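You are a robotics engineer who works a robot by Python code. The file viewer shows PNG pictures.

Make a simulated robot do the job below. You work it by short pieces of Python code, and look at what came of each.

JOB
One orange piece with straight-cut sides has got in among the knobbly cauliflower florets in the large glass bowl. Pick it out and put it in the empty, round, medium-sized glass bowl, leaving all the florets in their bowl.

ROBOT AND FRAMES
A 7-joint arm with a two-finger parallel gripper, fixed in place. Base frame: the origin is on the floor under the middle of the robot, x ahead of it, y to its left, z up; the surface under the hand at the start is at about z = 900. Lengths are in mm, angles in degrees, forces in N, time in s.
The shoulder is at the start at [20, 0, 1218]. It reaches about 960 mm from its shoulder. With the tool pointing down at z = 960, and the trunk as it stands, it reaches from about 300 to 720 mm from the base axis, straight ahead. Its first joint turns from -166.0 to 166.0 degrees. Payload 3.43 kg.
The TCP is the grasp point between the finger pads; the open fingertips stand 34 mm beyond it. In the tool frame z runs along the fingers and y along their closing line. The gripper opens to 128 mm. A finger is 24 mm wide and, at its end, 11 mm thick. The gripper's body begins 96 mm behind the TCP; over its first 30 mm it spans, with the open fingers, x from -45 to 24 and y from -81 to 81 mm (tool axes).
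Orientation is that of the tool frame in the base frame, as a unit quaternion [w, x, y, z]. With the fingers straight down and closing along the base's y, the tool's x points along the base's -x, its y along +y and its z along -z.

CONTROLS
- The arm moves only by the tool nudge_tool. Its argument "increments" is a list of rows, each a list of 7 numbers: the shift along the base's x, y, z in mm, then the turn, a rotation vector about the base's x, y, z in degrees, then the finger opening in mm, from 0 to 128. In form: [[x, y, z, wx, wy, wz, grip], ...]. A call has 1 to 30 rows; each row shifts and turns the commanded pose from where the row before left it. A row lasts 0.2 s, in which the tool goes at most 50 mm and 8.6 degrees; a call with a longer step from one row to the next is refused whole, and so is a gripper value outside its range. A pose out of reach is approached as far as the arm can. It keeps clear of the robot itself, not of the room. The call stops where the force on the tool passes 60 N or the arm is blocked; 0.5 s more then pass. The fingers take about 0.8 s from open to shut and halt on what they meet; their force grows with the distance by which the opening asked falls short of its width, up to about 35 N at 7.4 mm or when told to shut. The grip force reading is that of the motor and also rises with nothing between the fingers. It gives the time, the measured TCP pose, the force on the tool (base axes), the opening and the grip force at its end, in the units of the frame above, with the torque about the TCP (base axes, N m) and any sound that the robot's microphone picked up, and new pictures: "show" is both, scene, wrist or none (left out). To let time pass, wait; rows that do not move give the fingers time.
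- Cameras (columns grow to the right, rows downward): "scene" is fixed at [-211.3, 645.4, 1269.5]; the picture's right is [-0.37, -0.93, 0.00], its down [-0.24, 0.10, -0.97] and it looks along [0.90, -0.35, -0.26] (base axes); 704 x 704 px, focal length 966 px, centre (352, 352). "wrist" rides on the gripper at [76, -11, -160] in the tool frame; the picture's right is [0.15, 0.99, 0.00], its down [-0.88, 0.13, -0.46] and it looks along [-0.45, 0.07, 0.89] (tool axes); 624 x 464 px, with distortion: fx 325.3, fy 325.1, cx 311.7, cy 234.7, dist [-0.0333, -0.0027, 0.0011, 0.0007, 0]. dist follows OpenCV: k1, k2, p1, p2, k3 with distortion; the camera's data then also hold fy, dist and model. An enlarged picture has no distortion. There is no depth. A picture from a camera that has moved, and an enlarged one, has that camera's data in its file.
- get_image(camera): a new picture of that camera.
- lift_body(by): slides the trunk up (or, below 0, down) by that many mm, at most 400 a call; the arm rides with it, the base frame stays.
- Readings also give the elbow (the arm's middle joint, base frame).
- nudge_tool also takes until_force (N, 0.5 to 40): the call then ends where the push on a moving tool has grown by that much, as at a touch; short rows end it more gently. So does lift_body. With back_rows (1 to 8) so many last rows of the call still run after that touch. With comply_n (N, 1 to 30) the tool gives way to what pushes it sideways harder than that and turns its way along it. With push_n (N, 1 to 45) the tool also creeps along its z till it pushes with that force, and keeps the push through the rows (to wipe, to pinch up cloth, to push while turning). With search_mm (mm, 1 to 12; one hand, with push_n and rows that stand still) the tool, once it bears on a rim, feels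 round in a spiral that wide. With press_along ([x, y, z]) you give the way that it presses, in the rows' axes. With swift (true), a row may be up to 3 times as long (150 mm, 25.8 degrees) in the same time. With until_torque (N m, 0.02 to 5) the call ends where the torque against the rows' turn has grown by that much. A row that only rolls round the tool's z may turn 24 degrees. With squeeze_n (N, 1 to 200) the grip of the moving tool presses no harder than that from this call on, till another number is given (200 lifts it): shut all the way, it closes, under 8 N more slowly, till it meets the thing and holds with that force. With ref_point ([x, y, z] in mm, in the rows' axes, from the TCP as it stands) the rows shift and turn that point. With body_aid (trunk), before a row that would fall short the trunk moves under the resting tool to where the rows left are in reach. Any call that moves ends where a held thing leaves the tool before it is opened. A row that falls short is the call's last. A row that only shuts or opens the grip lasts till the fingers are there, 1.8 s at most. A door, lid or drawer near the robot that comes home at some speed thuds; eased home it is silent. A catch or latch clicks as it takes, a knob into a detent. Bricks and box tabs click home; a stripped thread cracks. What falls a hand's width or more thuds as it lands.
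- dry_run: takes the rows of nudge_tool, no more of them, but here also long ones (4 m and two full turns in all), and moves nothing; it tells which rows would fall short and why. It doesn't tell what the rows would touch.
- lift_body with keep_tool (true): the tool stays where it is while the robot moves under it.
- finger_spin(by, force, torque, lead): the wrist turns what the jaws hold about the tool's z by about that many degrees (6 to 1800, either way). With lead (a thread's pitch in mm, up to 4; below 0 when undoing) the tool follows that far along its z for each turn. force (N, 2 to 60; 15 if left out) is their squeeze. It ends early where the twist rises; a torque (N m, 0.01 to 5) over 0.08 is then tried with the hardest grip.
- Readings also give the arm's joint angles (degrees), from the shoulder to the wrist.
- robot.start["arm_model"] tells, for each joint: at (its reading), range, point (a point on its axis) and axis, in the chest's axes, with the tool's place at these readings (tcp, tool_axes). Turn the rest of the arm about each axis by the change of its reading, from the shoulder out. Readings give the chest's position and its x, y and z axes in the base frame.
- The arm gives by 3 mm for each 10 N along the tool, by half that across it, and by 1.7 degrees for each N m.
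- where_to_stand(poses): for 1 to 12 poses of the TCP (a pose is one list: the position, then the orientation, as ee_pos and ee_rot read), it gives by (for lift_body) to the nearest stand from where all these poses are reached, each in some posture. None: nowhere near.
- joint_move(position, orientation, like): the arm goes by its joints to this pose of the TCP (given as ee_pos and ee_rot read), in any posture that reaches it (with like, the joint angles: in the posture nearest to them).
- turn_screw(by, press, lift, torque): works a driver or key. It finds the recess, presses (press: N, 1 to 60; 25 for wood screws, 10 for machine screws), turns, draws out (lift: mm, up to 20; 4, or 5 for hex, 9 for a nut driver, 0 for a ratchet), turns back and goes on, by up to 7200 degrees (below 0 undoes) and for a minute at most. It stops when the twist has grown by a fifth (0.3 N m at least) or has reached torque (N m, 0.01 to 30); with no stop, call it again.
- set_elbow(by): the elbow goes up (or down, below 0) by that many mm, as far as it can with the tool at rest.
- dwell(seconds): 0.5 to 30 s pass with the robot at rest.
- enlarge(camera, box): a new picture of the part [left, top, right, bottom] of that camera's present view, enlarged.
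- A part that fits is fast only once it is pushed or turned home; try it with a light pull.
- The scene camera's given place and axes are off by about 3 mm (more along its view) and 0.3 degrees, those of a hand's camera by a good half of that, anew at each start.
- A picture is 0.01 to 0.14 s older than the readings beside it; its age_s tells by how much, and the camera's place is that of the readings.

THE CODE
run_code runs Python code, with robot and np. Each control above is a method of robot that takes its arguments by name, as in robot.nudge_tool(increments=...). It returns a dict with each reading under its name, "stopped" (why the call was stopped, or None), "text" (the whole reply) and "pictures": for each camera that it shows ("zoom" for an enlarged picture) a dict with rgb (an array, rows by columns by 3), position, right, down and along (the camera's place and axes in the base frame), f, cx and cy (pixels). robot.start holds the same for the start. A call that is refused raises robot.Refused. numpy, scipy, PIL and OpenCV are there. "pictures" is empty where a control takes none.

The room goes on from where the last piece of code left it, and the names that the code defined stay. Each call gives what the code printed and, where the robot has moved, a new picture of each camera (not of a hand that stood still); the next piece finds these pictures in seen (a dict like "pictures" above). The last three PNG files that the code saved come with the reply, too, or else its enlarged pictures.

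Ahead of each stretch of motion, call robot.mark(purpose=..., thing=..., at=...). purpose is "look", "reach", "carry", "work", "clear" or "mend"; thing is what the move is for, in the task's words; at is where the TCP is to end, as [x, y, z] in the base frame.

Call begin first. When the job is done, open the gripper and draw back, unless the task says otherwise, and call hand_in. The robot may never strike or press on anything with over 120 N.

Request:
begin()

```text
The code runs in /workdir/runs/start0.
t: 0.0
ee_pos: [359.0, 349.0, 1267.5]
ee_rot: [0.0, 0.0, 1.0, -0.001]
ft_force: [-0.3, -0.5, 0.3]
moment: [0.02, -0.02, 0.02]
width: 128.1
grasp_force: 0.0
joint angles: [-52.9, 16.5, -9.1, 85.5, 2.6, 78.2, 43.6]
elbow: [108.0, 103.6, 1551.6]
trunk travel left (down, up): [-282.0, 42.0]
chest position: [-0.6, -0.6, 1218.0]
chest axes: [[1.0, 0.0, 0.0], [0.0, 1.0, 0.0], [0.0, 0.0, 1.0]]
at 0 s; pictures: scene, wrist
```

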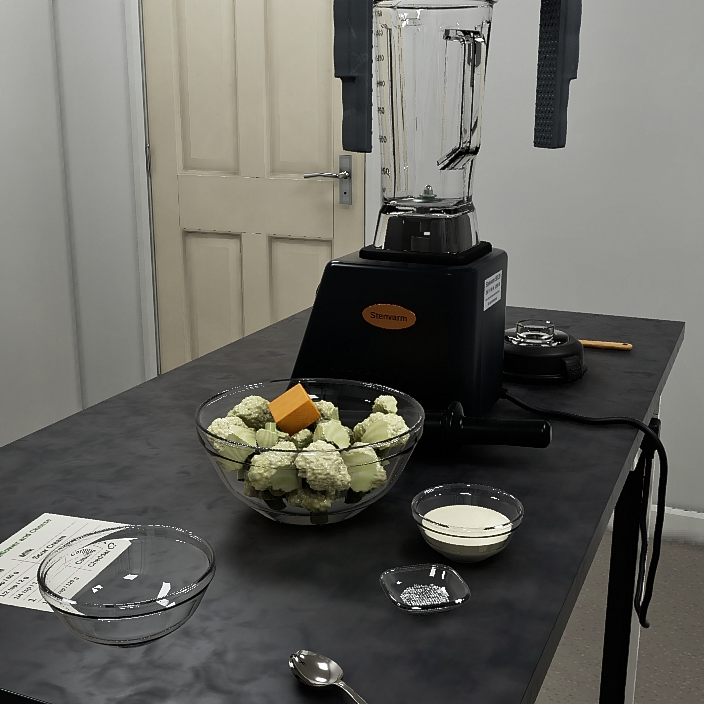

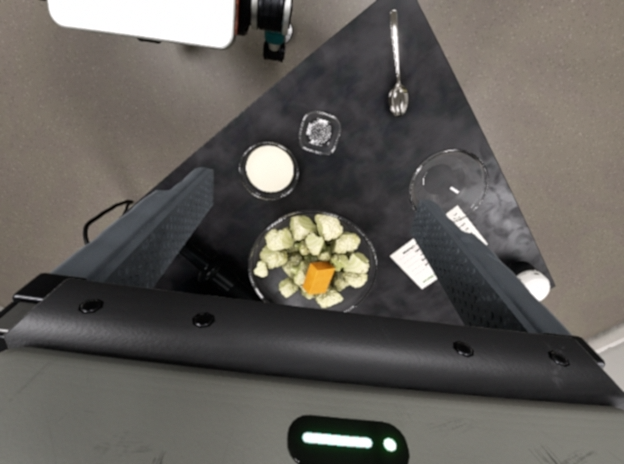

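```python
print(robot.start.keys())
for k,p in robot.start['pictures'].items():
    print(k,{a:b for a,b in p.items() if a!='rgb'})
print(robot.start['arm_model'])
zs=robot.enlarge(camera='scene',box=[235,350,355,470])['pictures']['zoom']
zw=robot.enlarge(camera='wrist',box=[279,237,359,317])['pictures']['zoom']
zw2=robot.enlarge(camera='wrist',box=[230,90,530,330])['pictures']['zoom']
for p in (zs,zw,zw2): print(p['rgb'].shape,{a:b for a,b in p.items() if a!='rgb'})
```

```text
dict_keys(['stopped', 'text', 't', 'ee_pos', 'ee_rot', 'ft_force', 'moment', 'width', 'grasp_force', 'joint angles', 'elbow', 'trunk travel left (down, up)', 'chest position', 'chest axes', 'pictures', 'arm_model'])
scene {'position': array([-211.3,  645.4, 1269.5]), 'right': array([-0.3673, -0.9301,  0.    ]), 'down': array([-0.2419,  0.0955, -0.9656]), 'along': array([ 0.8981, -0.3546, -0.2601]), 'f': 965.6, 'cx': 352.0, 'cy': 352.0, 'age_s': 0.034}
wrist {'position': array([ 283.3,  336.1, 1425.7]), 'right': array([-1.469e-01,  9.891e-01, -4.000e-04]), 'down': array([0.8808, 0.131 , 0.4551]), 'along': array([ 0.4501,  0.0665, -0.8905]), 'f': 325.3, 'cx': 311.7, 'cy': 234.7, 'fy': 325.1, 'dist': array([-0.0333, -0.0027,  0.0011,  0.0007,  0.    ]), 'model': 'radial', 'age_s': 0.021}
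{'at': [-52.91, 16.51, -9.11, 85.46, 2.64, 78.24, 43.64], 'range': [[-164.0, 164.0], [-84.0, 118.0], [-147.0, 147.0], [2.0, 147.0], [-164.0, 164.0], [-115.0, 115.0], [-172.0, 172.0]], 'point': [[20.0, 0.0, -150.0], [20.0, 0.0, 0.0], [38.5, 24.5, 103.5], [106.8, 105.4, 335.0], [190.3, 187.3, 347.4], [358.9, 348.1, 298.9], [358.9, 348.1, 228.9]], 'axis': [[0.0, 0.0, -1.0], [-0.7977, 0.603, 0.0], [0.1714, 0.2267, 0.9588], [-0.6962, 0.7165, -0.045], [0.7085, 0.6756, -0.2039], [-0.6901, 0.7237, 0.0], [-0.0001, 0.0, -1.0]], 'slides': [False, False, False, False, False, False, False], 'tcp': [358.9, 348.1, 47.9], 'tool_axes': [[-1.0, 0.0, 0.0001], [0.0, 1.0, 0.0], [-0.0001, 0.0, -1.0]]}
(704, 704, 3) {'position': array([-211.3,  645.4, 1269.5]), 'right': array([-0.3673, -0.9301,  0.    ]), 'down': array([-0.2419,  0.0955, -0.9656]), 'along': array([ 0.8981, -0.3546, -0.2601]), 'f': 5665.0, 'cx': 686.4, 'cy': 11.7, 'age_s': 0.034}
(458, 624, 3) {'position': array([ 283.3,  336.1, 1425.7]), 'right': array([-1.469e-01,  9.891e-01, -4.000e-04]), 'down': array([0.8808, 0.131 , 0.4551]), 'along': array([ 0.4501,  0.0665, -0.8905]), 'f': 1858.9, 'cx': 270.1, 'cy': -13.2, 'age_s': 0.021}
(458, 624, 3) {'position': array([ 283.3,  336.1, 1425.7]), 'right': array([-1.469e-01,  9.891e-01, -4.000e-04]), 'down': array([0.8808, 0.131 , 0.4551]), 'along': array([ 0.4501,  0.0665, -0.8905]), 'f': 607.6, 'cx': 180.3, 'cy': 277.4, 'age_s': 0.021}
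at 0 s; pictures: 002_zoom.png, 003_zoom.png, 004_zoom.png
```

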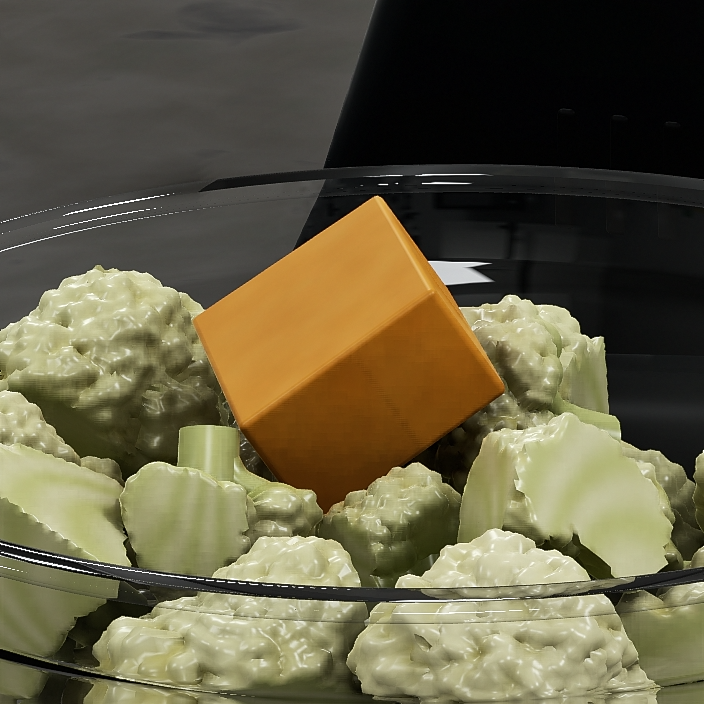

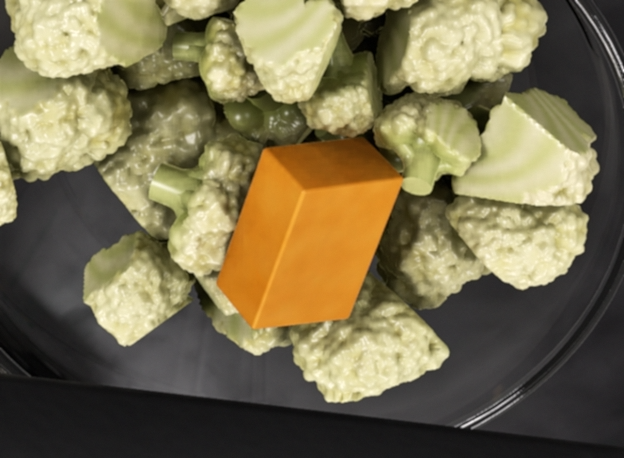

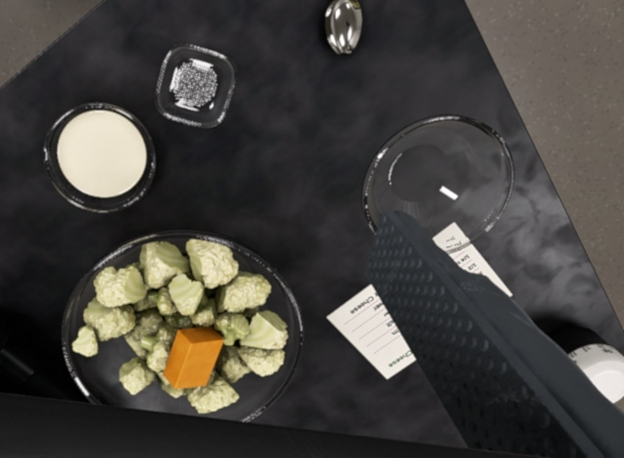

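```python
np.set_printoptions(precision=2,suppress=True)
from scipy.spatial.transform import Rotation as Rot
from scipy.optimize import least_squares
def ray(p,uv):
    d=p['along']+p['right']*(uv[0]-p['cx'])/p['f']+p['down']*(uv[1]-p['cy'])/p['f']
    return p['position'],d/np.linalg.norm(d)
def proj(p,X):
    d=np.asarray(X)-p['position']; z=d@p['along']
    return np.stack([p['cx']+p['f']*(d@p['right'])/z,p['cy']+p['f']*(d@p['down'])/z],-1)
def tri(*obs):
    A=np.zeros((3,3));b=np.zeros(3);rs=[ray(*o) for o in obs]
    for o,d in rs:
        M=np.eye(3)-np.outer(d,d);A+=M;b+=M@o
    X=np.linalg.solve(A,b)
    return X,[np.linalg.norm(np.cross(X-o,d)) for o,d in rs]
def onz(p,uv,z):
    o,d=ray(p,uv);return o+d*(z-o[2])/d[2]
S=dict(A=(378,195),B=(434,290),C=(193,320),D=(241,427),E=(505,391),F=(325,517))
W=dict(A=(254,329),B=(303,190),C=(349,318),D=(403,178),E=(264,148),F=(362,137),G=(217,282))
P={}
for k in S:
    P[k],e=tri((zs,S[k]),(zw,W[k]));print(k,P[k],e)
for a,b in ['BA','DC','BD','AC','EF','BE','DF']:
    v=P[b]-P[a];print(a,b,np.linalg.norm(v),v/np.linalg.norm(v))
zs2=robot.enlarge(camera='scene',box=[20,480,240,700])['pictures']['zoom']
zs3=robot.enlarge(camera='scene',box=[180,310,440,570])['pictures']['zoom']
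zw3=robot.enlarge(camera='wrist',box=[395,135,505,235])['pictures']['zoom']
```

```text
A [ 598.86  377.99 1010.4 ] [np.float64(0.3962683426990673), np.float64(0.3962683426991433)]
B [ 552.42  384.6  1009.38] [np.float64(0.21527693680623589), np.float64(0.21527693680629764)]
C [605.63 406.58 991.13] [np.float64(0.32802538175609536), np.float64(0.3280253817560027)]
D [556.92 413.71 990.05] [np.float64(0.22058090223673008), np.float64(0.22058090223680404)]
E [551.42 373.87 992.45] [np.float64(0.24123662485751549), np.float64(0.24123662485755323)]
F [554.1  402.06 975.33] [np.float64(0.5564624872612893), np.float64(0.5564624872614433)]
B A 46.91870184845178 [ 0.99 -0.14  0.02]
D C 49.24354969584926 [ 0.99 -0.14  0.02]
B D 35.23319420971755 [ 0.13  0.83 -0.55]
A C 35.136560517592414 [ 0.19  0.81 -0.55]
E F 33.09019208875057 [ 0.08  0.85 -0.52]
B E 20.068346353945515 [-0.05 -0.53 -0.84]
D F 18.981073259416835 [-0.15 -0.61 -0.78]
at 0 s; pictures: 005_zoom.png, 006_zoom.png, 007_zoom.png
```

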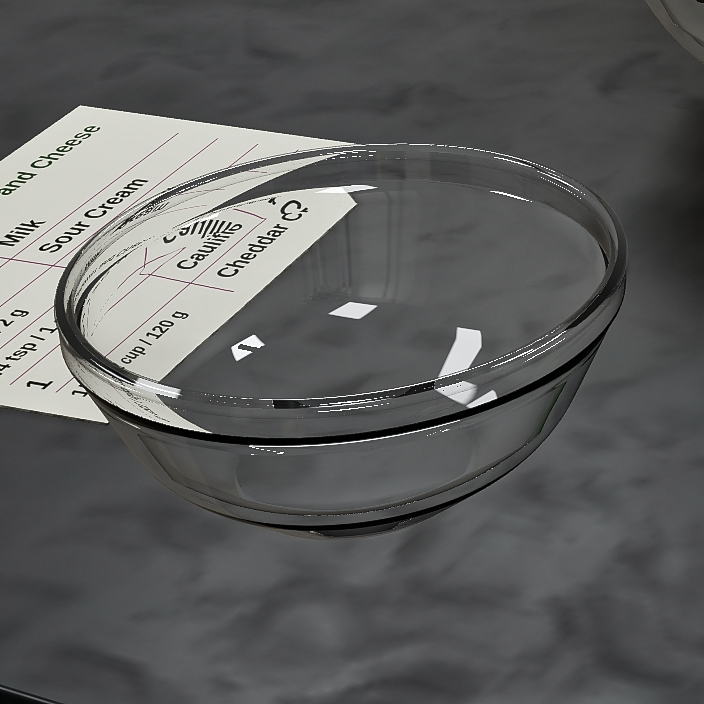

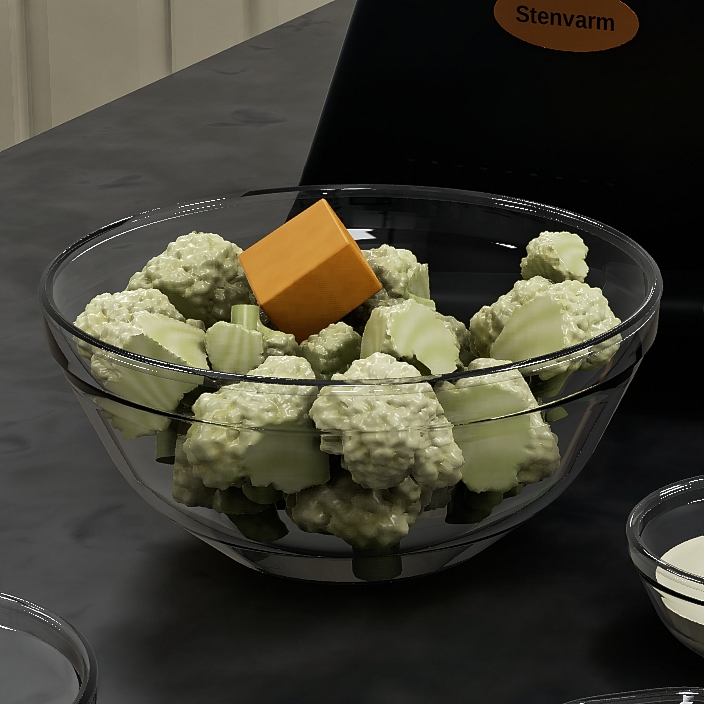

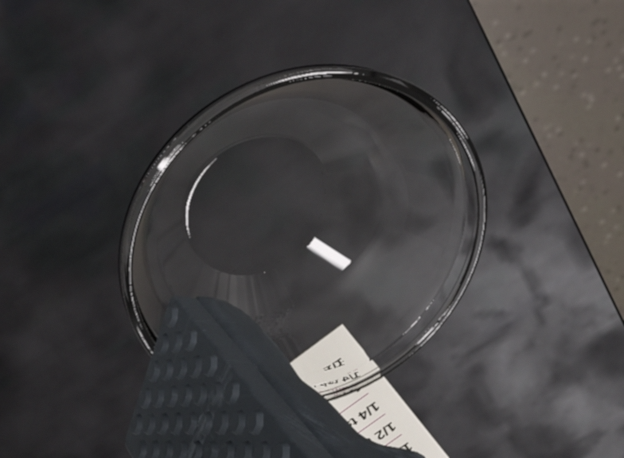

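```python
def fitrim(obs,x0):
    def res(x):
        r=[]
        for p,pts in obs:
            for uv in pts:
                X=onz(p,uv,x[2]); r.append(np.hypot(X[0]-x[0],X[1]-x[1])-x[3])
        return r
    s=least_squares(res,x0);return s.x,np.abs(s.fun).max()
print('medium',fitrim([(zs2,[(56,310),(100,236),(200,178),(300,151),(400,144),(500,155),(590,197),(626,255),(590,315),(500,365),(400,392),(280,402),(160,390),(80,352)]),(zw3,[(119,270),(135,195),(190,120),(260,78),(330,65),(400,80),(460,125),(487,205),(470,285),(420,352),(350,394),(135,330)])],[380,550,950,60]))
print('large',fitrim([(zs3,[(41,290),(80,238),(170,203),(270,189),(380,185),(500,198),(600,228),(660,290),(610,335),(500,368),(350,382),(200,371),(90,338)]),(zw2,[(62,335),(80,283),(130,240),(180,230),(240,245),(285,285),(303,340),(285,393),(255,420),(75,380)])],[560,380,1000,100]))
print('card corner',tri((zs2,(80,106)),(zw2,(387,379))), tri((zs2,(356,203)),(zw3,(343,324))))
for name,s,w in [('far+y big',(100,268),(375,355)),('near small',(400,465),(345,105)),('stem',(208,428),(418,185)),('-y floret',(510,297),(215,225)),('near wedge',(565,415),(285,85)),('-y stem end',(615,425),(157,185)),('small +y',(160,465),(455,125)),('far -y',(570,315),(135,290))]:
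    print(name,*tri((zs,s),(zw,w)))
from PIL import Image
z6=robot.enlarge(camera='wrist',box=[289,250,349,305])['pictures']['zoom']
Image.fromarray(z6['rgb']).resize((1248,916),Image.LANCZOS).save('z6.png')
print({a:b for a,b in z6.items() if a!='rgb'})
```

```text
medium (array([412.41, 566.05, 954.18,  60.19]), np.float64(2.4427149556894108))
large (array([563.44, 380.32, 994.94, 101.34]), np.float64(3.7383895403298055))
card corner (array([633.77, 608.14, 904.22]), [np.float64(0.013908940887842142), np.float64(0.013908940887686889)]) (array([426.44, 570.23, 968.83]), [np.float64(10.824792830238414), np.float64(10.824792830238492)])
far+y big [614.35 417.06 997.39] [np.float64(1.7981540098317552), np.float64(1.7981540098317326)]
near small [537.78 394.69 987.7 ] [np.float64(0.3271345421134955), np.float64(0.32713454211337545)]
stem [558.68 418.29 989.91] [np.float64(0.20705480892566475), np.float64(0.2070548089256291)]
-y floret [574.45 364.1  998.98] [np.float64(0.37667277698221624), np.float64(0.3766727769822687)]
near wedge [527.25 374.76 997.11] [np.float64(1.8144619570569696), np.float64(1.814461957056863)]
-y stem end [578.96 346.29 974.74] [np.float64(0.7982673129573431), np.float64(0.7982673129571849)]
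small +y [540.05 427.88 990.08] [np.float64(3.2667940305867407), np.float64(3.2667940305867673)]
far -y [609.52 343.32 983.62] [np.float64(1.6967768965737071), np.float64(1.6967768965736658)]
{'position': array([ 283.3,  336.1, 1425.7]), 'right': array([-0.15,  0.99, -0.  ]), 'down': array([0.88, 0.13, 0.46]), 'along': array([ 0.45,  0.07, -0.89]), 'f': 2705.2, 'cx': 251.1, 'cy': -127.5, 'age_s': 0.021}
at 0 s; pictures: z6.png
```

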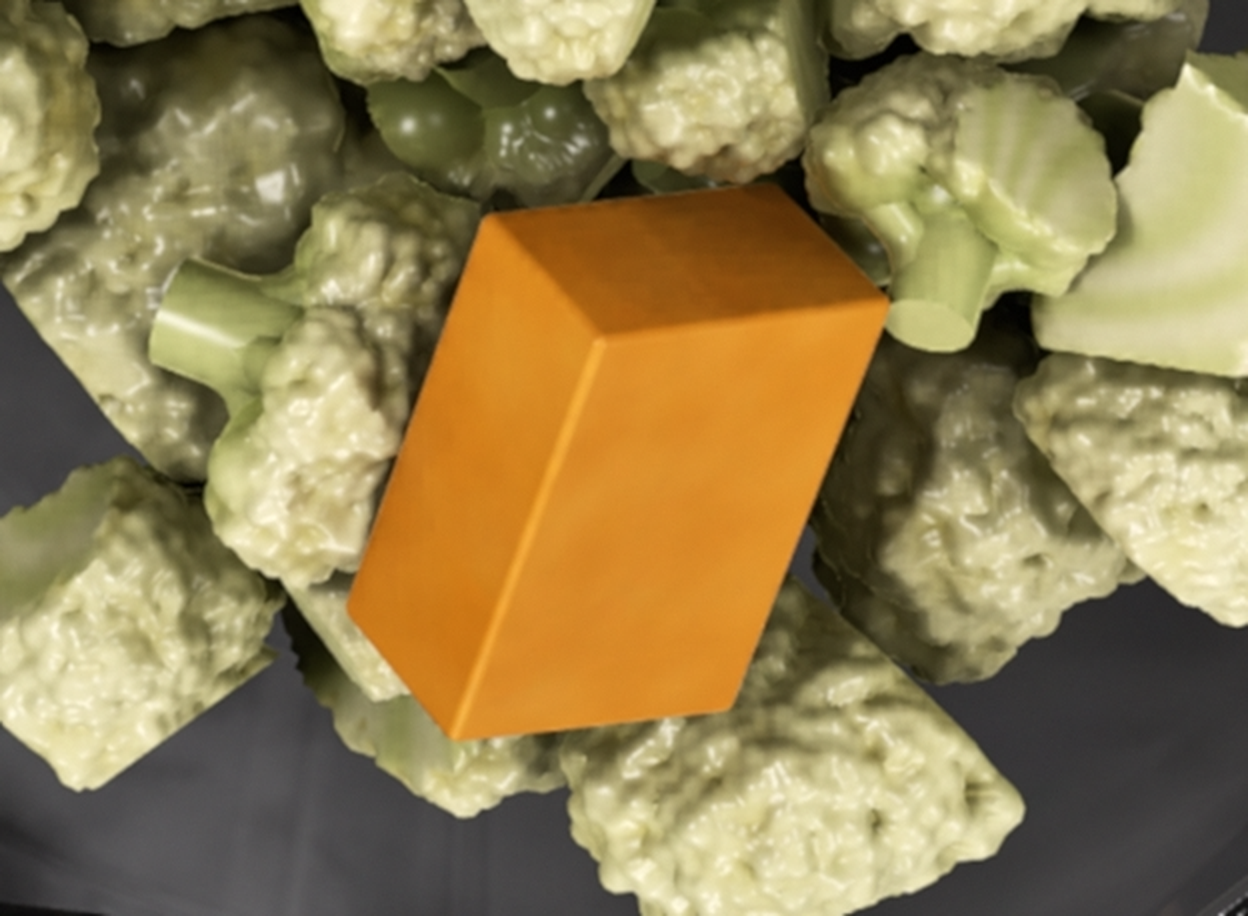

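```python
import cv2
sil=np.array([(56,310),(62,355),(85,392),(110,428),(135,460),(165,487),(200,505),(240,520),(280,532),(330,539),(380,536),(420,522),(460,503),(510,474),(545,442),(570,405),(590,365),(605,335),(622,300),(627,255),(590,197),(500,155),(400,144),(300,151),(200,178),(100,236)],np.float32)
cm=np.array([412.4,566.0])
th=np.linspace(0,2*np.pi,90)
def circ(c,r,z): return np.stack([c[0]+r*np.cos(th),c[1]+r*np.sin(th),z+0*th],-1)
for z in range(900,956,4):
    best=0
    for r in np.arange(5,65,.5):
        if all(cv2.pointPolygonTest(sil,(float(a),float(b)),True)>-3 for a,b in proj(zs2,circ(cm,r,z))): best=r
    print(z,best,end='; ')
print()
print('flat bottom',[onz(zw3,q,907) for q in [(186,215),(265,274),(270,137),(335,200)]])
print('blender corners',onz(zs|{k:robot.start['pictures']['scene'][k] for k in('f','cx','cy')},(490,420),903),onz(robot.start['pictures']['scene'],(285,405),903))
for q,z in [((580,82),992),((700,178),983),((565,760),985),((470,815),980),((400,700),985)]:
    print(q,onz(z6,(q[0]/2,q[1]/2),z))
u=(P['A']-P['B']+P['C']-P['D']);u[2]=0;u/=np.linalg.norm(u)
v=(P['D']-P['B']+P['C']-P['A']);v-=u*(u@v);v/=np.linalg.norm(v)
n=np.cross(u,v);print(u,v,n,np.degrees(np.arccos(n[2])))
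ctr=(P['A']+P['B']+P['C']+P['D'])/4-10*n;print(ctr)
def q2R(q): return Rot.from_quat([q[1],q[2],q[3],q[0]])
def R2q(R): x=R.as_quat();return [x[3],x[0],x[1],x[2]]
def toolR(tilt,u=u):
    y=-u;z=np.array([0,0,-1.]);x=np.cross(y,z)
    return Rot.from_rotvec(-u*np.radians(tilt))*Rot.from_matrix(np.stack([x,y,z],1))
p0=np.array(robot.start['ee_pos']);R0=q2R(robot.start['ee_rot'])
for t in (0,15,25,33):
    R=toolR(t);zt=R.as_matrix()[:,2];pg=ctr-34*zt
    print(t,zt,pg,robot.dry_run(increments=[[*(pg-p0),*(R*R0.inv()).as_rotvec(degrees=True),62]])['text'])
zf=robot.enlarge(camera='scene',box=[320,0,600,180])['pictures']['zoom']
```

```text
900 21.5; 904 27.5; 908 33.0; 912 38.0; 916 42.5; 920 46.5; 924 49.0; 928 51.0; 932 53.0; 936 55.0; 940 57.0; 944 59.0; 948 60.0; 952 58.5; 
flat bottom [array([419.67, 542.96, 907.  ]), array([437.39, 579.04, 907.  ]), array([387.35, 563.94, 907.  ]), array([406.2, 595. , 907. ])]
blender corners [714.25 108.33 903.  ] [854.26 312.   903.  ]
(580, 82) [536.25 380.81 992.  ]
(700, 178) [550.35 394.75 983.  ]
(565, 760) [619.18 392.24 985.  ]
(470, 815) [631.38 384.27 980.  ]
(400, 700) [614.22 374.69 985.  ]
[ 0.99 -0.14  0.  ] [ 0.12  0.83 -0.55] [0.08 0.54 0.84] 33.326376286027745
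[577.68 390.28 991.89]
0 [ 0.  0. -1.] [ 577.68  390.28 1025.89] every row is in reach
15 [-0.04 -0.26 -0.97] [ 578.93  398.99 1024.73] would fall short: row 1 (row 1: the arm is stretched; short by 34.0 mm and 8.0 degrees; no clear posture reaches the last pose from here; it does with the tool turned by [-4.0, -29.0, 8.0] degrees about the base axes; with body_aid the robot looks for a place from which the rows are in reach)
25 [-0.06 -0.42 -0.91] [ 579.73  404.5  1022.7 ] would fall short: row 1 (row 1: the arm is stretched; short by 87.0 mm and 22.0 degrees; no clear posture reaches the last pose from here; it does with the tool turned by [18.0, -22.0, 9.0] degrees about the base axes; with body_aid the robot looks for a place from which the rows are in reach)
33 [-0.08 -0.54 -0.84] [ 580.32  408.61 1020.4 ] would fall short: row 1 (row 1: joint 6 at its end (1 is at the shoulder); short by 118.0 mm and 31.0 degrees; no clear posture reaches the last pose from here; with body_aid the robot looks for a place from which the rows are in reach)
at 0 s; pictures: scene, wrist, 013_zoom.png
```

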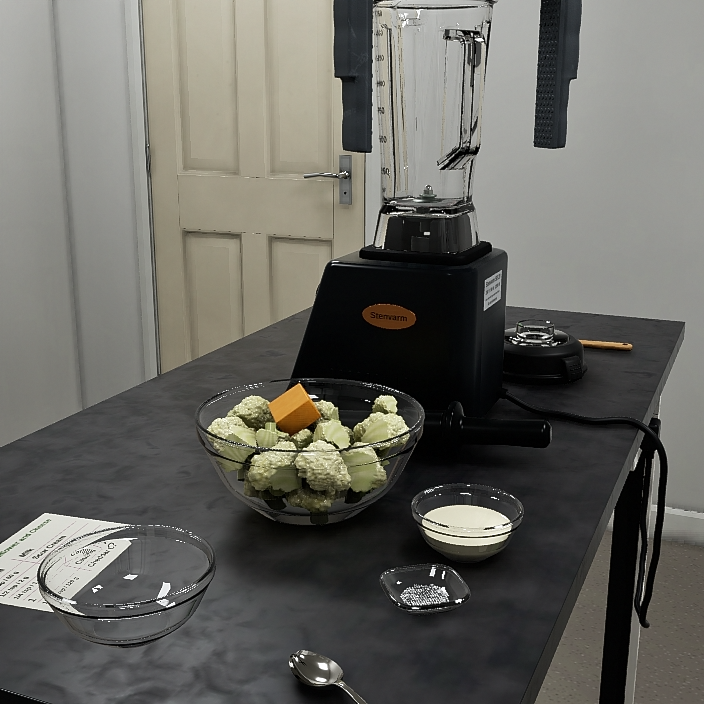

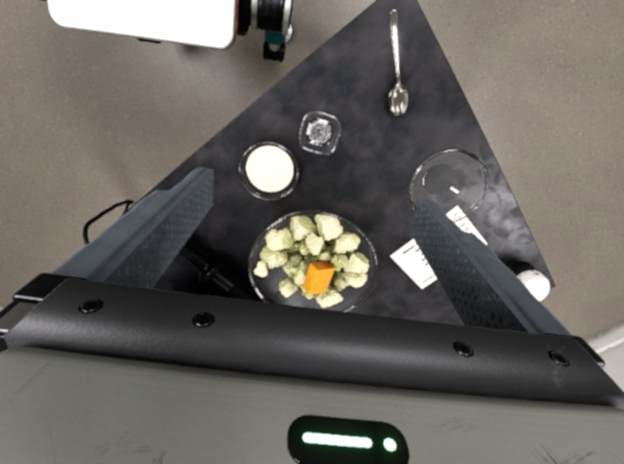

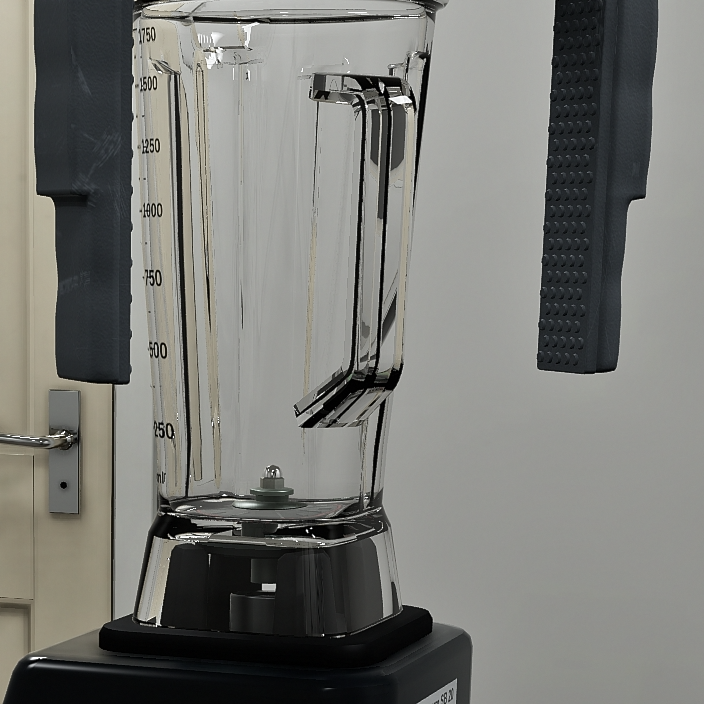

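```python
def ease(N,a=0.25):
    t=(np.arange(N)+.5)/N;w=np.minimum(1,np.minimum(t,1-t)/a);return w/w.sum()
def line(pa,Ra,pb,Rb,ga,gb,N):
    w=ease(N);dp=np.array(pb)-pa;dr=(Rb*Ra.inv()).as_rotvec(degrees=True)
    return [[*map(float,dp*k),*map(float,dr*k),float(ga+(gb-ga)*c)] for k,c in zip(w,np.minimum(1,np.cumsum(w)))]
h=np.array([-u[1],u[0],0])
Rg=toolR(0)
pg=ctr-4*h;pg[2]=992.5+34
pre=pg+[0,0,42]
rows=line(p0,R0,pre,Rg,128,60,14)
d=robot.dry_run(increments=rows)['text'];print(d,pre)
if d.startswith('every'):
    robot.mark(purpose='reach',thing='orange piece with straight-cut sides',at=[float(x) for x in pg])
    r=robot.nudge_tool(increments=rows);print(r['text'])
    zs4=robot.enlarge(camera='scene',box=[225,320,365,460])['pictures']['zoom']
    zw4=robot.enlarge(camera='wrist',box=[212,110,412,260])['pictures']['zoom']
```

```text
every row is in reach [ 577.1   386.32 1068.5 ]
t: 3.2
ee_pos: [575.0, 385.2, 1067.7]
ee_rot: [-0.002, -0.654, 0.756, 0.001]
ft_force: [-0.1, 0.6, 0.2]
moment: [0.02, -0.01, -0.02]
width: 61.0
grasp_force: 0.2
joint angles: [-32.5, 59.9, 5.6, 44.1, -4.8, 76.4, -45.2]
elbow: [295.5, 178.8, 1367.6]
joints allow a turn about the tool's z of: [230.0, -140.0]
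trunk travel left (down, up): [-282.0, 42.0]
chest position: [-0.7, -0.7, 1218.0]
chest axes: [[1.0, 0.0, 0.0001], [0.0, 1.0, 0.0001], [-0.0001, -0.0001, 1.0]]
at 3 s; pictures: scene, wrist, 017_zoom.png, 018_zoom.png
```

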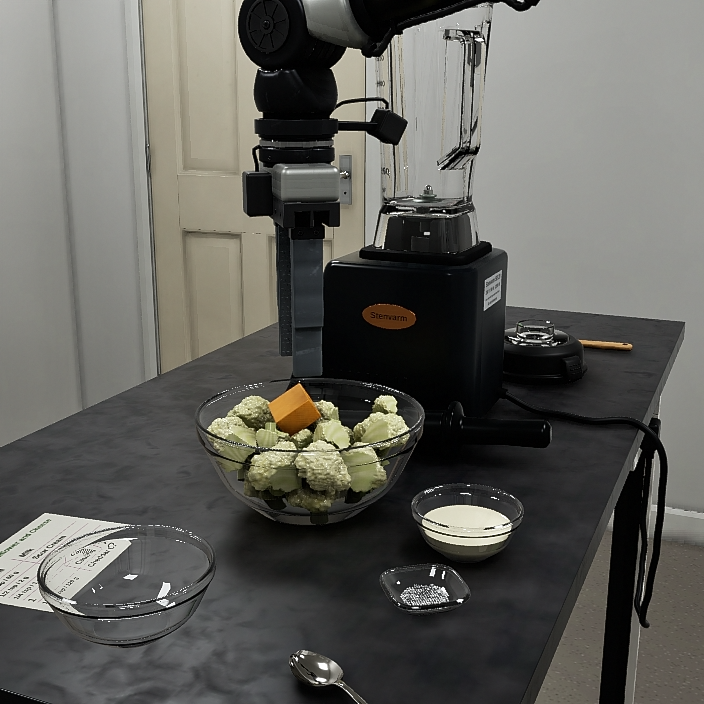

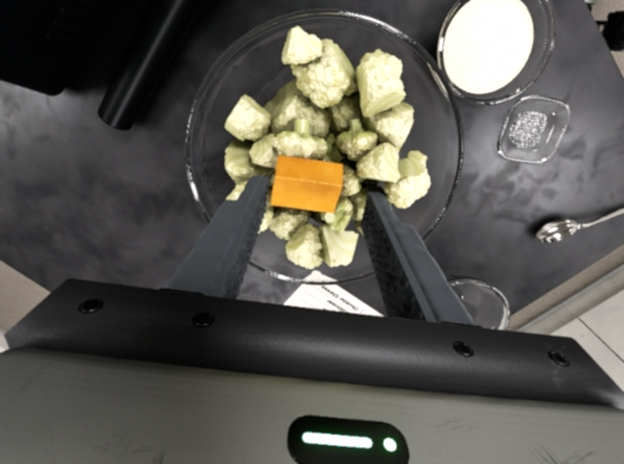

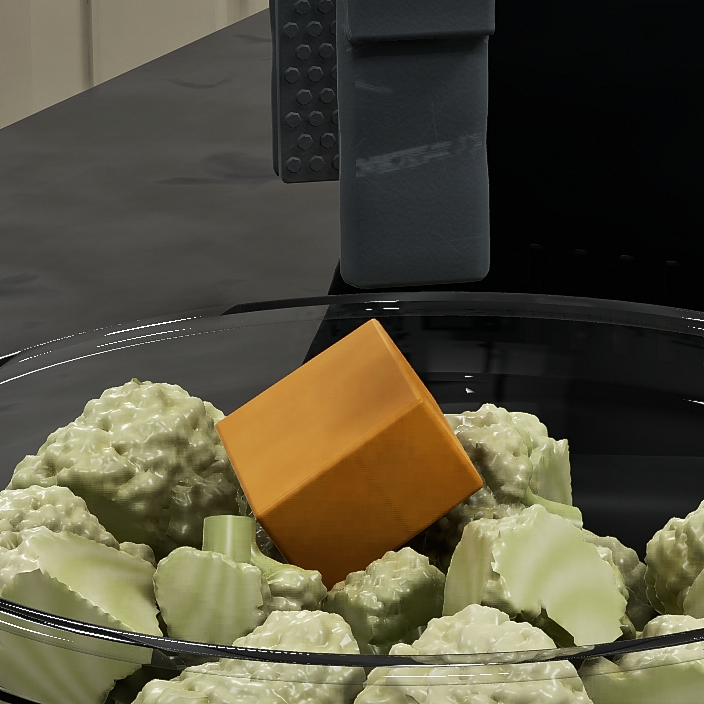

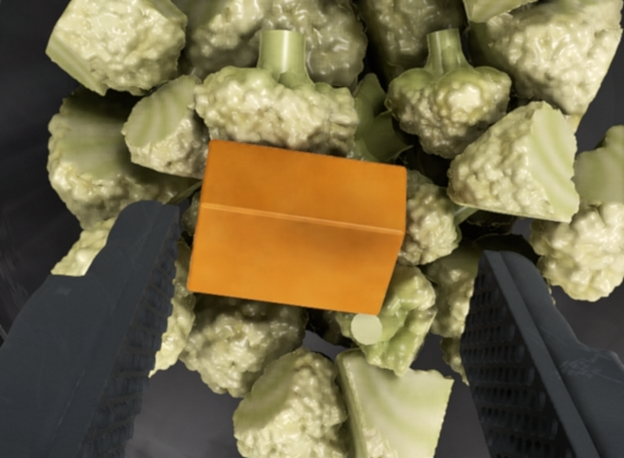

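```python
W4=dict(A=(200,204),B=(405,233),C=(187,291),D=(381,315),E=(407,166),G=(210,139))
Q={}
for k in W4:
    obs=[(zw,W[k]),(zw4,W4[k])]+([(zs,S[k])] if k in S else [])
    Q[k],e=tri(*obs);print(k,Q[k],np.array(e),onz(zw4,W4[k],Q[k][2]))
print('wedge',tri((zw4,(450,185)),(zw,(290,103))))
print('far small',tri((zw4,(165,150)),(zw,(232,305))))
# present fingertips and planned ones
def tips(p,R,w):
    M=R.as_matrix();out=[]
    for s in(-1,1):
        out.append(np.array([p+M@np.array([a,s*(w/2+b),34]) for a,b in[(-12,0),(12,0),(12,11),(-12,11)]]))
    return out
for nm,z in(('ow',zw4),('os',zs4)):
    im=cv2.resize(z['rgb'],None,fx=2,fy=2,interpolation=cv2.INTER_CUBIC)
    for T in tips(np.array(r['ee_pos']),q2R(r['ee_rot']),r['width']): cv2.polylines(im,[np.int32(proj(z,T)*2)],True,(0,255,255),1)
    for T in tips(pg,Rg,61): cv2.polylines(im,[np.int32(proj(z,T)*2)],True,(255,0,0),2)
    Image.fromarray(im).save(nm+'.png')
```

```text
A [ 600.92  376.31 1008.54] [2.25 2.82 1.07] [ 600.74  373.37 1008.54]
B [ 553.74  383.19 1007.94] [1.79 2.49 1.05] [ 553.63  380.57 1007.94]
C [607.6  405.16 989.21] [2.05 2.61 1.09] [607.4  402.35 989.21]
D [557.45 412.35 988.89] [1.74 2.8  1.18] [556.94 409.38 988.89]
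E [552.42 372.24 991.18] [1.95 2.9  1.16] [552.1  369.27 991.18]
G [600.32 365.62 987.88] [2.17 2.17] [599.75 363.45 987.88]
wedge (array([540.67, 377.96, 983.91]), [np.float64(1.9067559013313133), np.float64(1.9067559013312896)])
far small (array([612.69, 370.85, 980.68]), [np.float64(2.9886622237431952), np.float64(2.9886622237430958)])
at 3 s; pictures: ow.png, os.png
```

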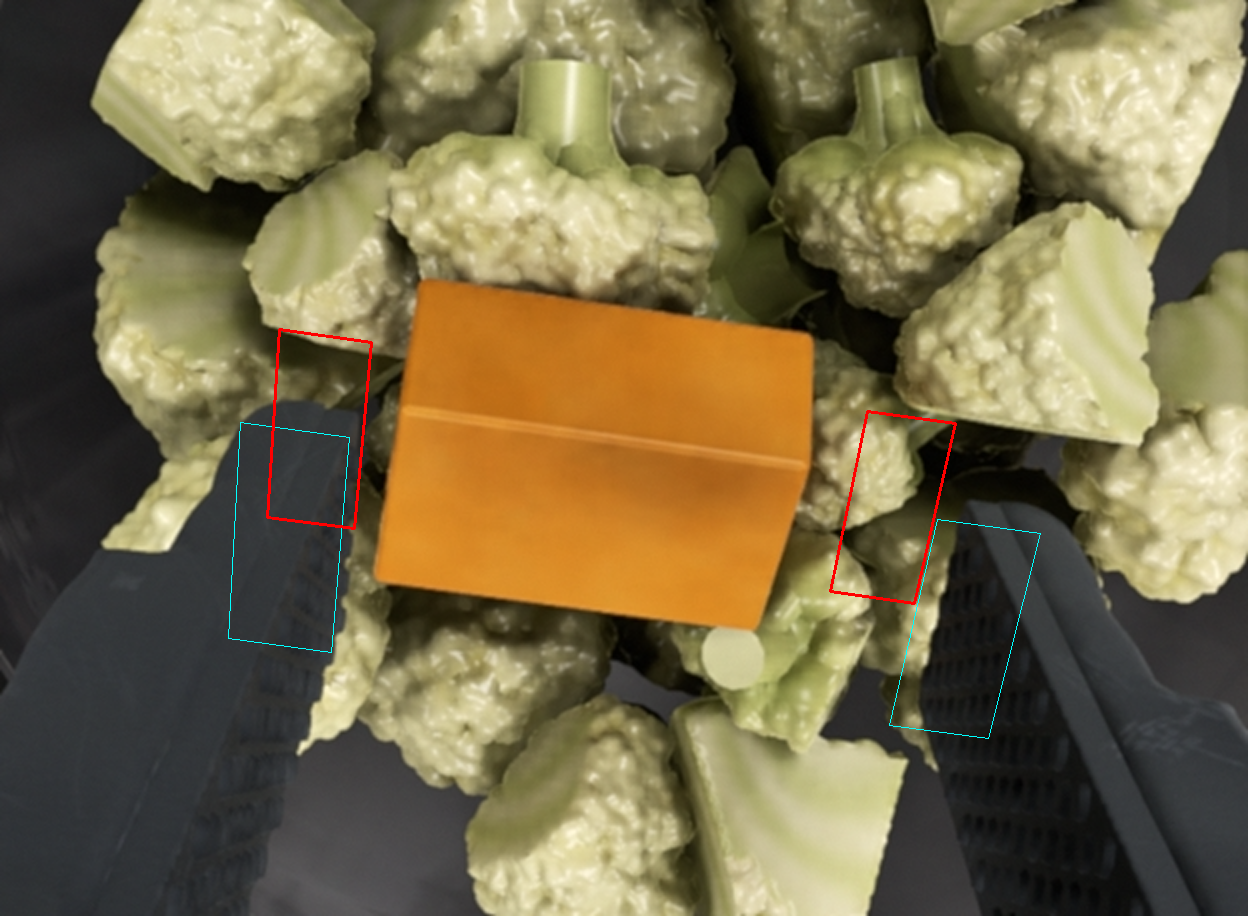

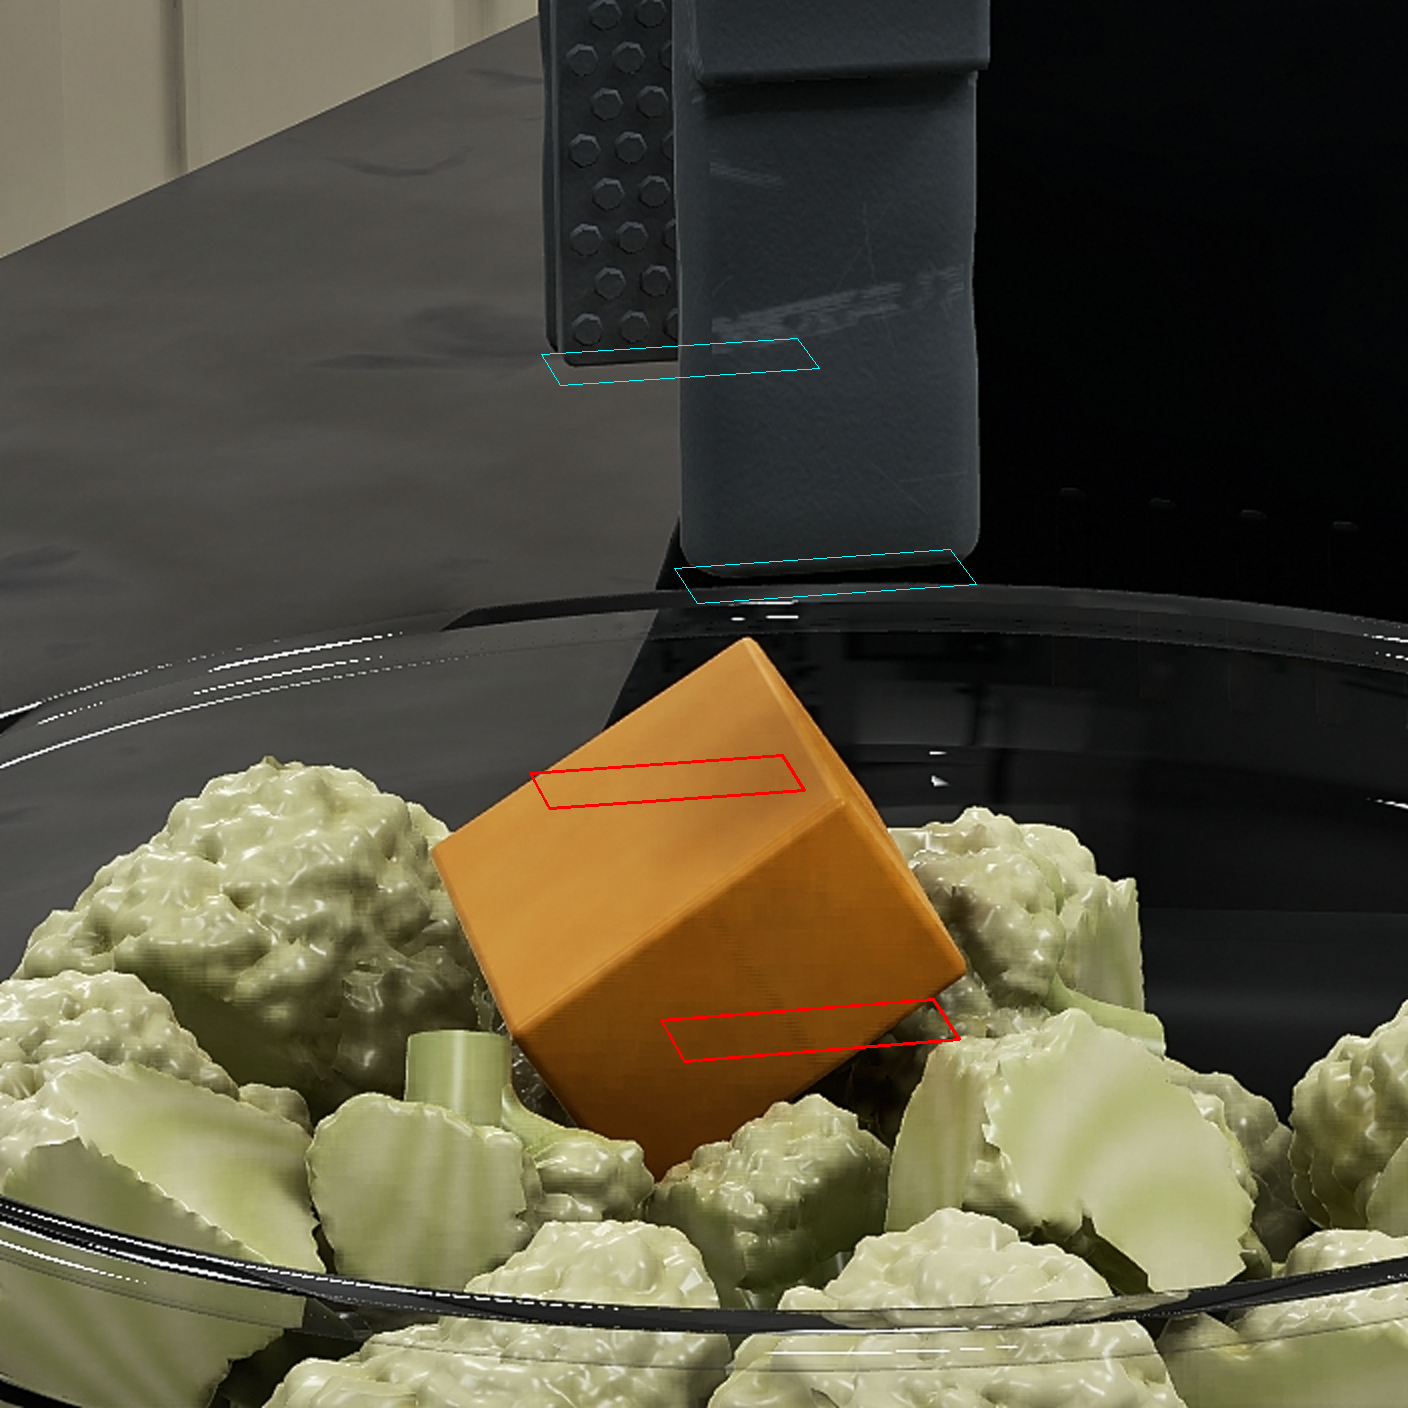

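```python
g=robot.get_image(camera='wrist');print(g['text'])
w0=robot.start['pictures']['wrist'];off=R0.inv().apply(w0['position']-p0)
def tcp_from(w):
    C=np.stack([w['right'],w['down'],w['along']],1);C0=np.stack([w0['right'],w0['down'],w0['along']],1)
    R=Rot.from_matrix(C@C0.T)*R0
    return w['position']-R.apply(off),R
print(tcp_from(g['pictures']['wrist'])[0],tcp_from(zw4)[0],pre)
```

```text
taken
[ 574.11  384.09 1068.72] [ 574.11  384.09 1068.72] [ 577.1   386.32 1068.5 ]
at 3 s; pictures: none, as the robot has not moved
```

```python
dp=5.2*u+1.5*h+np.array([0,0,-43.5])
wz=ease(7);wx=np.array([.25,.35,.25,.15,0,0,0])
rows=[[float(dp[0]*a),float(dp[1]*a),float(dp[2]*b),0,0,0,60] for a,b in zip(wx,wz)]
robot.mark(purpose='reach',thing='orange piece with straight-cut sides',at=[float(x) for x in np.array(r['ee_pos'])+dp])
r=robot.nudge_tool(increments=rows,until_force=4);print(r['text'])
zs5=robot.enlarge(camera='scene',box=[225,340,365,480])['pictures']['zoom']
zw5=robot.enlarge(camera='wrist',box=[212,120,412,270])['pictures']['zoom']
```

```text
t: 5.7
ee_pos: [581.1, 385.2, 1024.0]
ee_rot: [-0.002, -0.654, 0.756, 0.001]
ft_force: [-0.1, -0.6, -0.2]
moment: [-0.03, 0.04, 0.03]
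width: 61.0
grasp_force: 0.0
joint angles: [-32.3, 63.5, 5.5, 44.3, -5.1, 72.6, -45.4]
elbow: [303.2, 183.2, 1345.6]
joints allow a turn about the tool's z of: [230.0, -140.0]
trunk travel left (down, up): [-282.0, 42.0]
chest position: [-0.6, -0.6, 1218.0]
chest axes: [[1.0, 0.0, 0.0], [0.0, 1.0, 0.0], [0.0, 0.0, 1.0]]
at 6 s; pictures: scene, wrist, 022_zoom.png, 023_zoom.png
```

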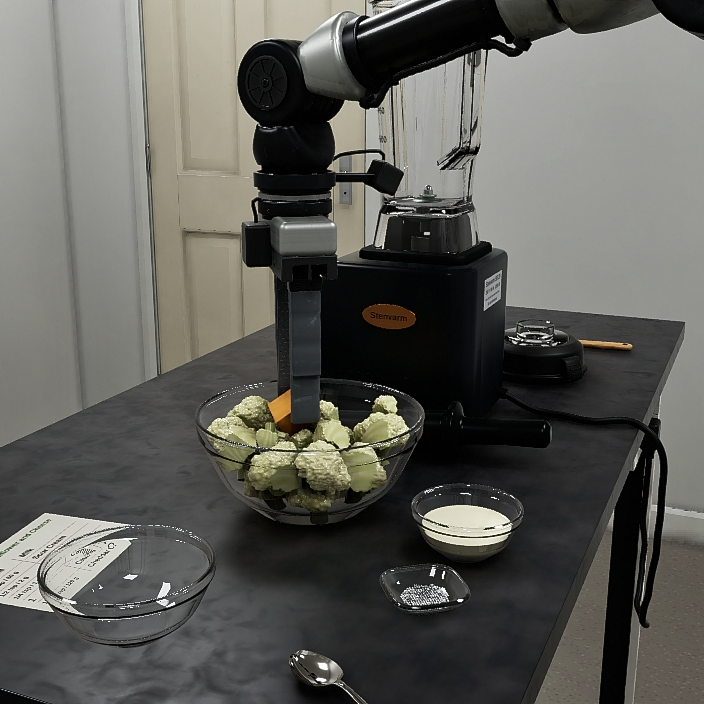

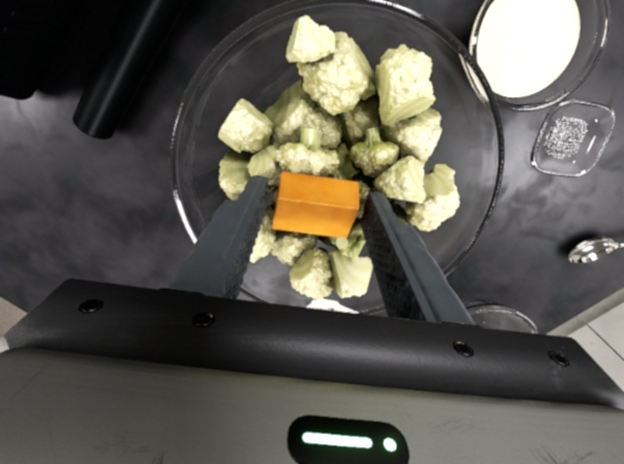

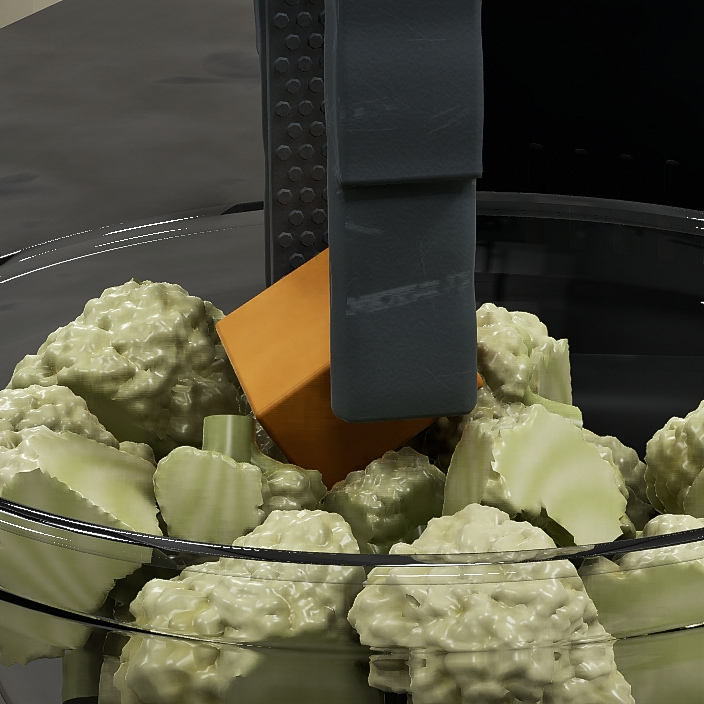

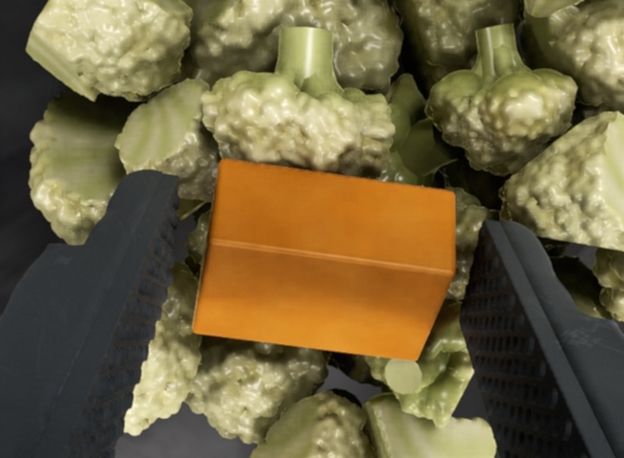

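```python
r=robot.nudge_tool(increments=[[0,0,0,0,0,0,0]],squeeze_n=12);print(r['text'])
zs6=robot.enlarge(camera='scene',box=[225,340,365,480])['pictures']['zoom']
zw6=robot.enlarge(camera='wrist',box=[212,120,412,270])['pictures']['zoom']
```

```text
t: 7.1
ee_pos: [580.7, 385.7, 1023.5]
ee_rot: [-0.002, -0.654, 0.756, 0.001]
ft_force: [-0.3, 0.3, 0.0]
mean force: [0.21, 0.11, -0.01]
moment: [-0.02, 0.01, 0.0]
width: 49.3
grasp_force: 10.3
joint angles: [-32.4, 63.5, 5.5, 44.3, -5.1, 72.5, -45.3]
elbow: [303.2, 183.2, 1345.6]
joints allow a turn about the tool's z of: [230.0, -140.0]
trunk travel left (down, up): [-282.0, 42.0]
chest position: [-0.6, -0.6, 1218.0]
chest axes: [[1.0, 0.0, 0.0], [0.0, 1.0, 0.0], [0.0, 0.0, 1.0]]
at 7 s; pictures: scene, wrist, 026_zoom.png, 027_zoom.png
```

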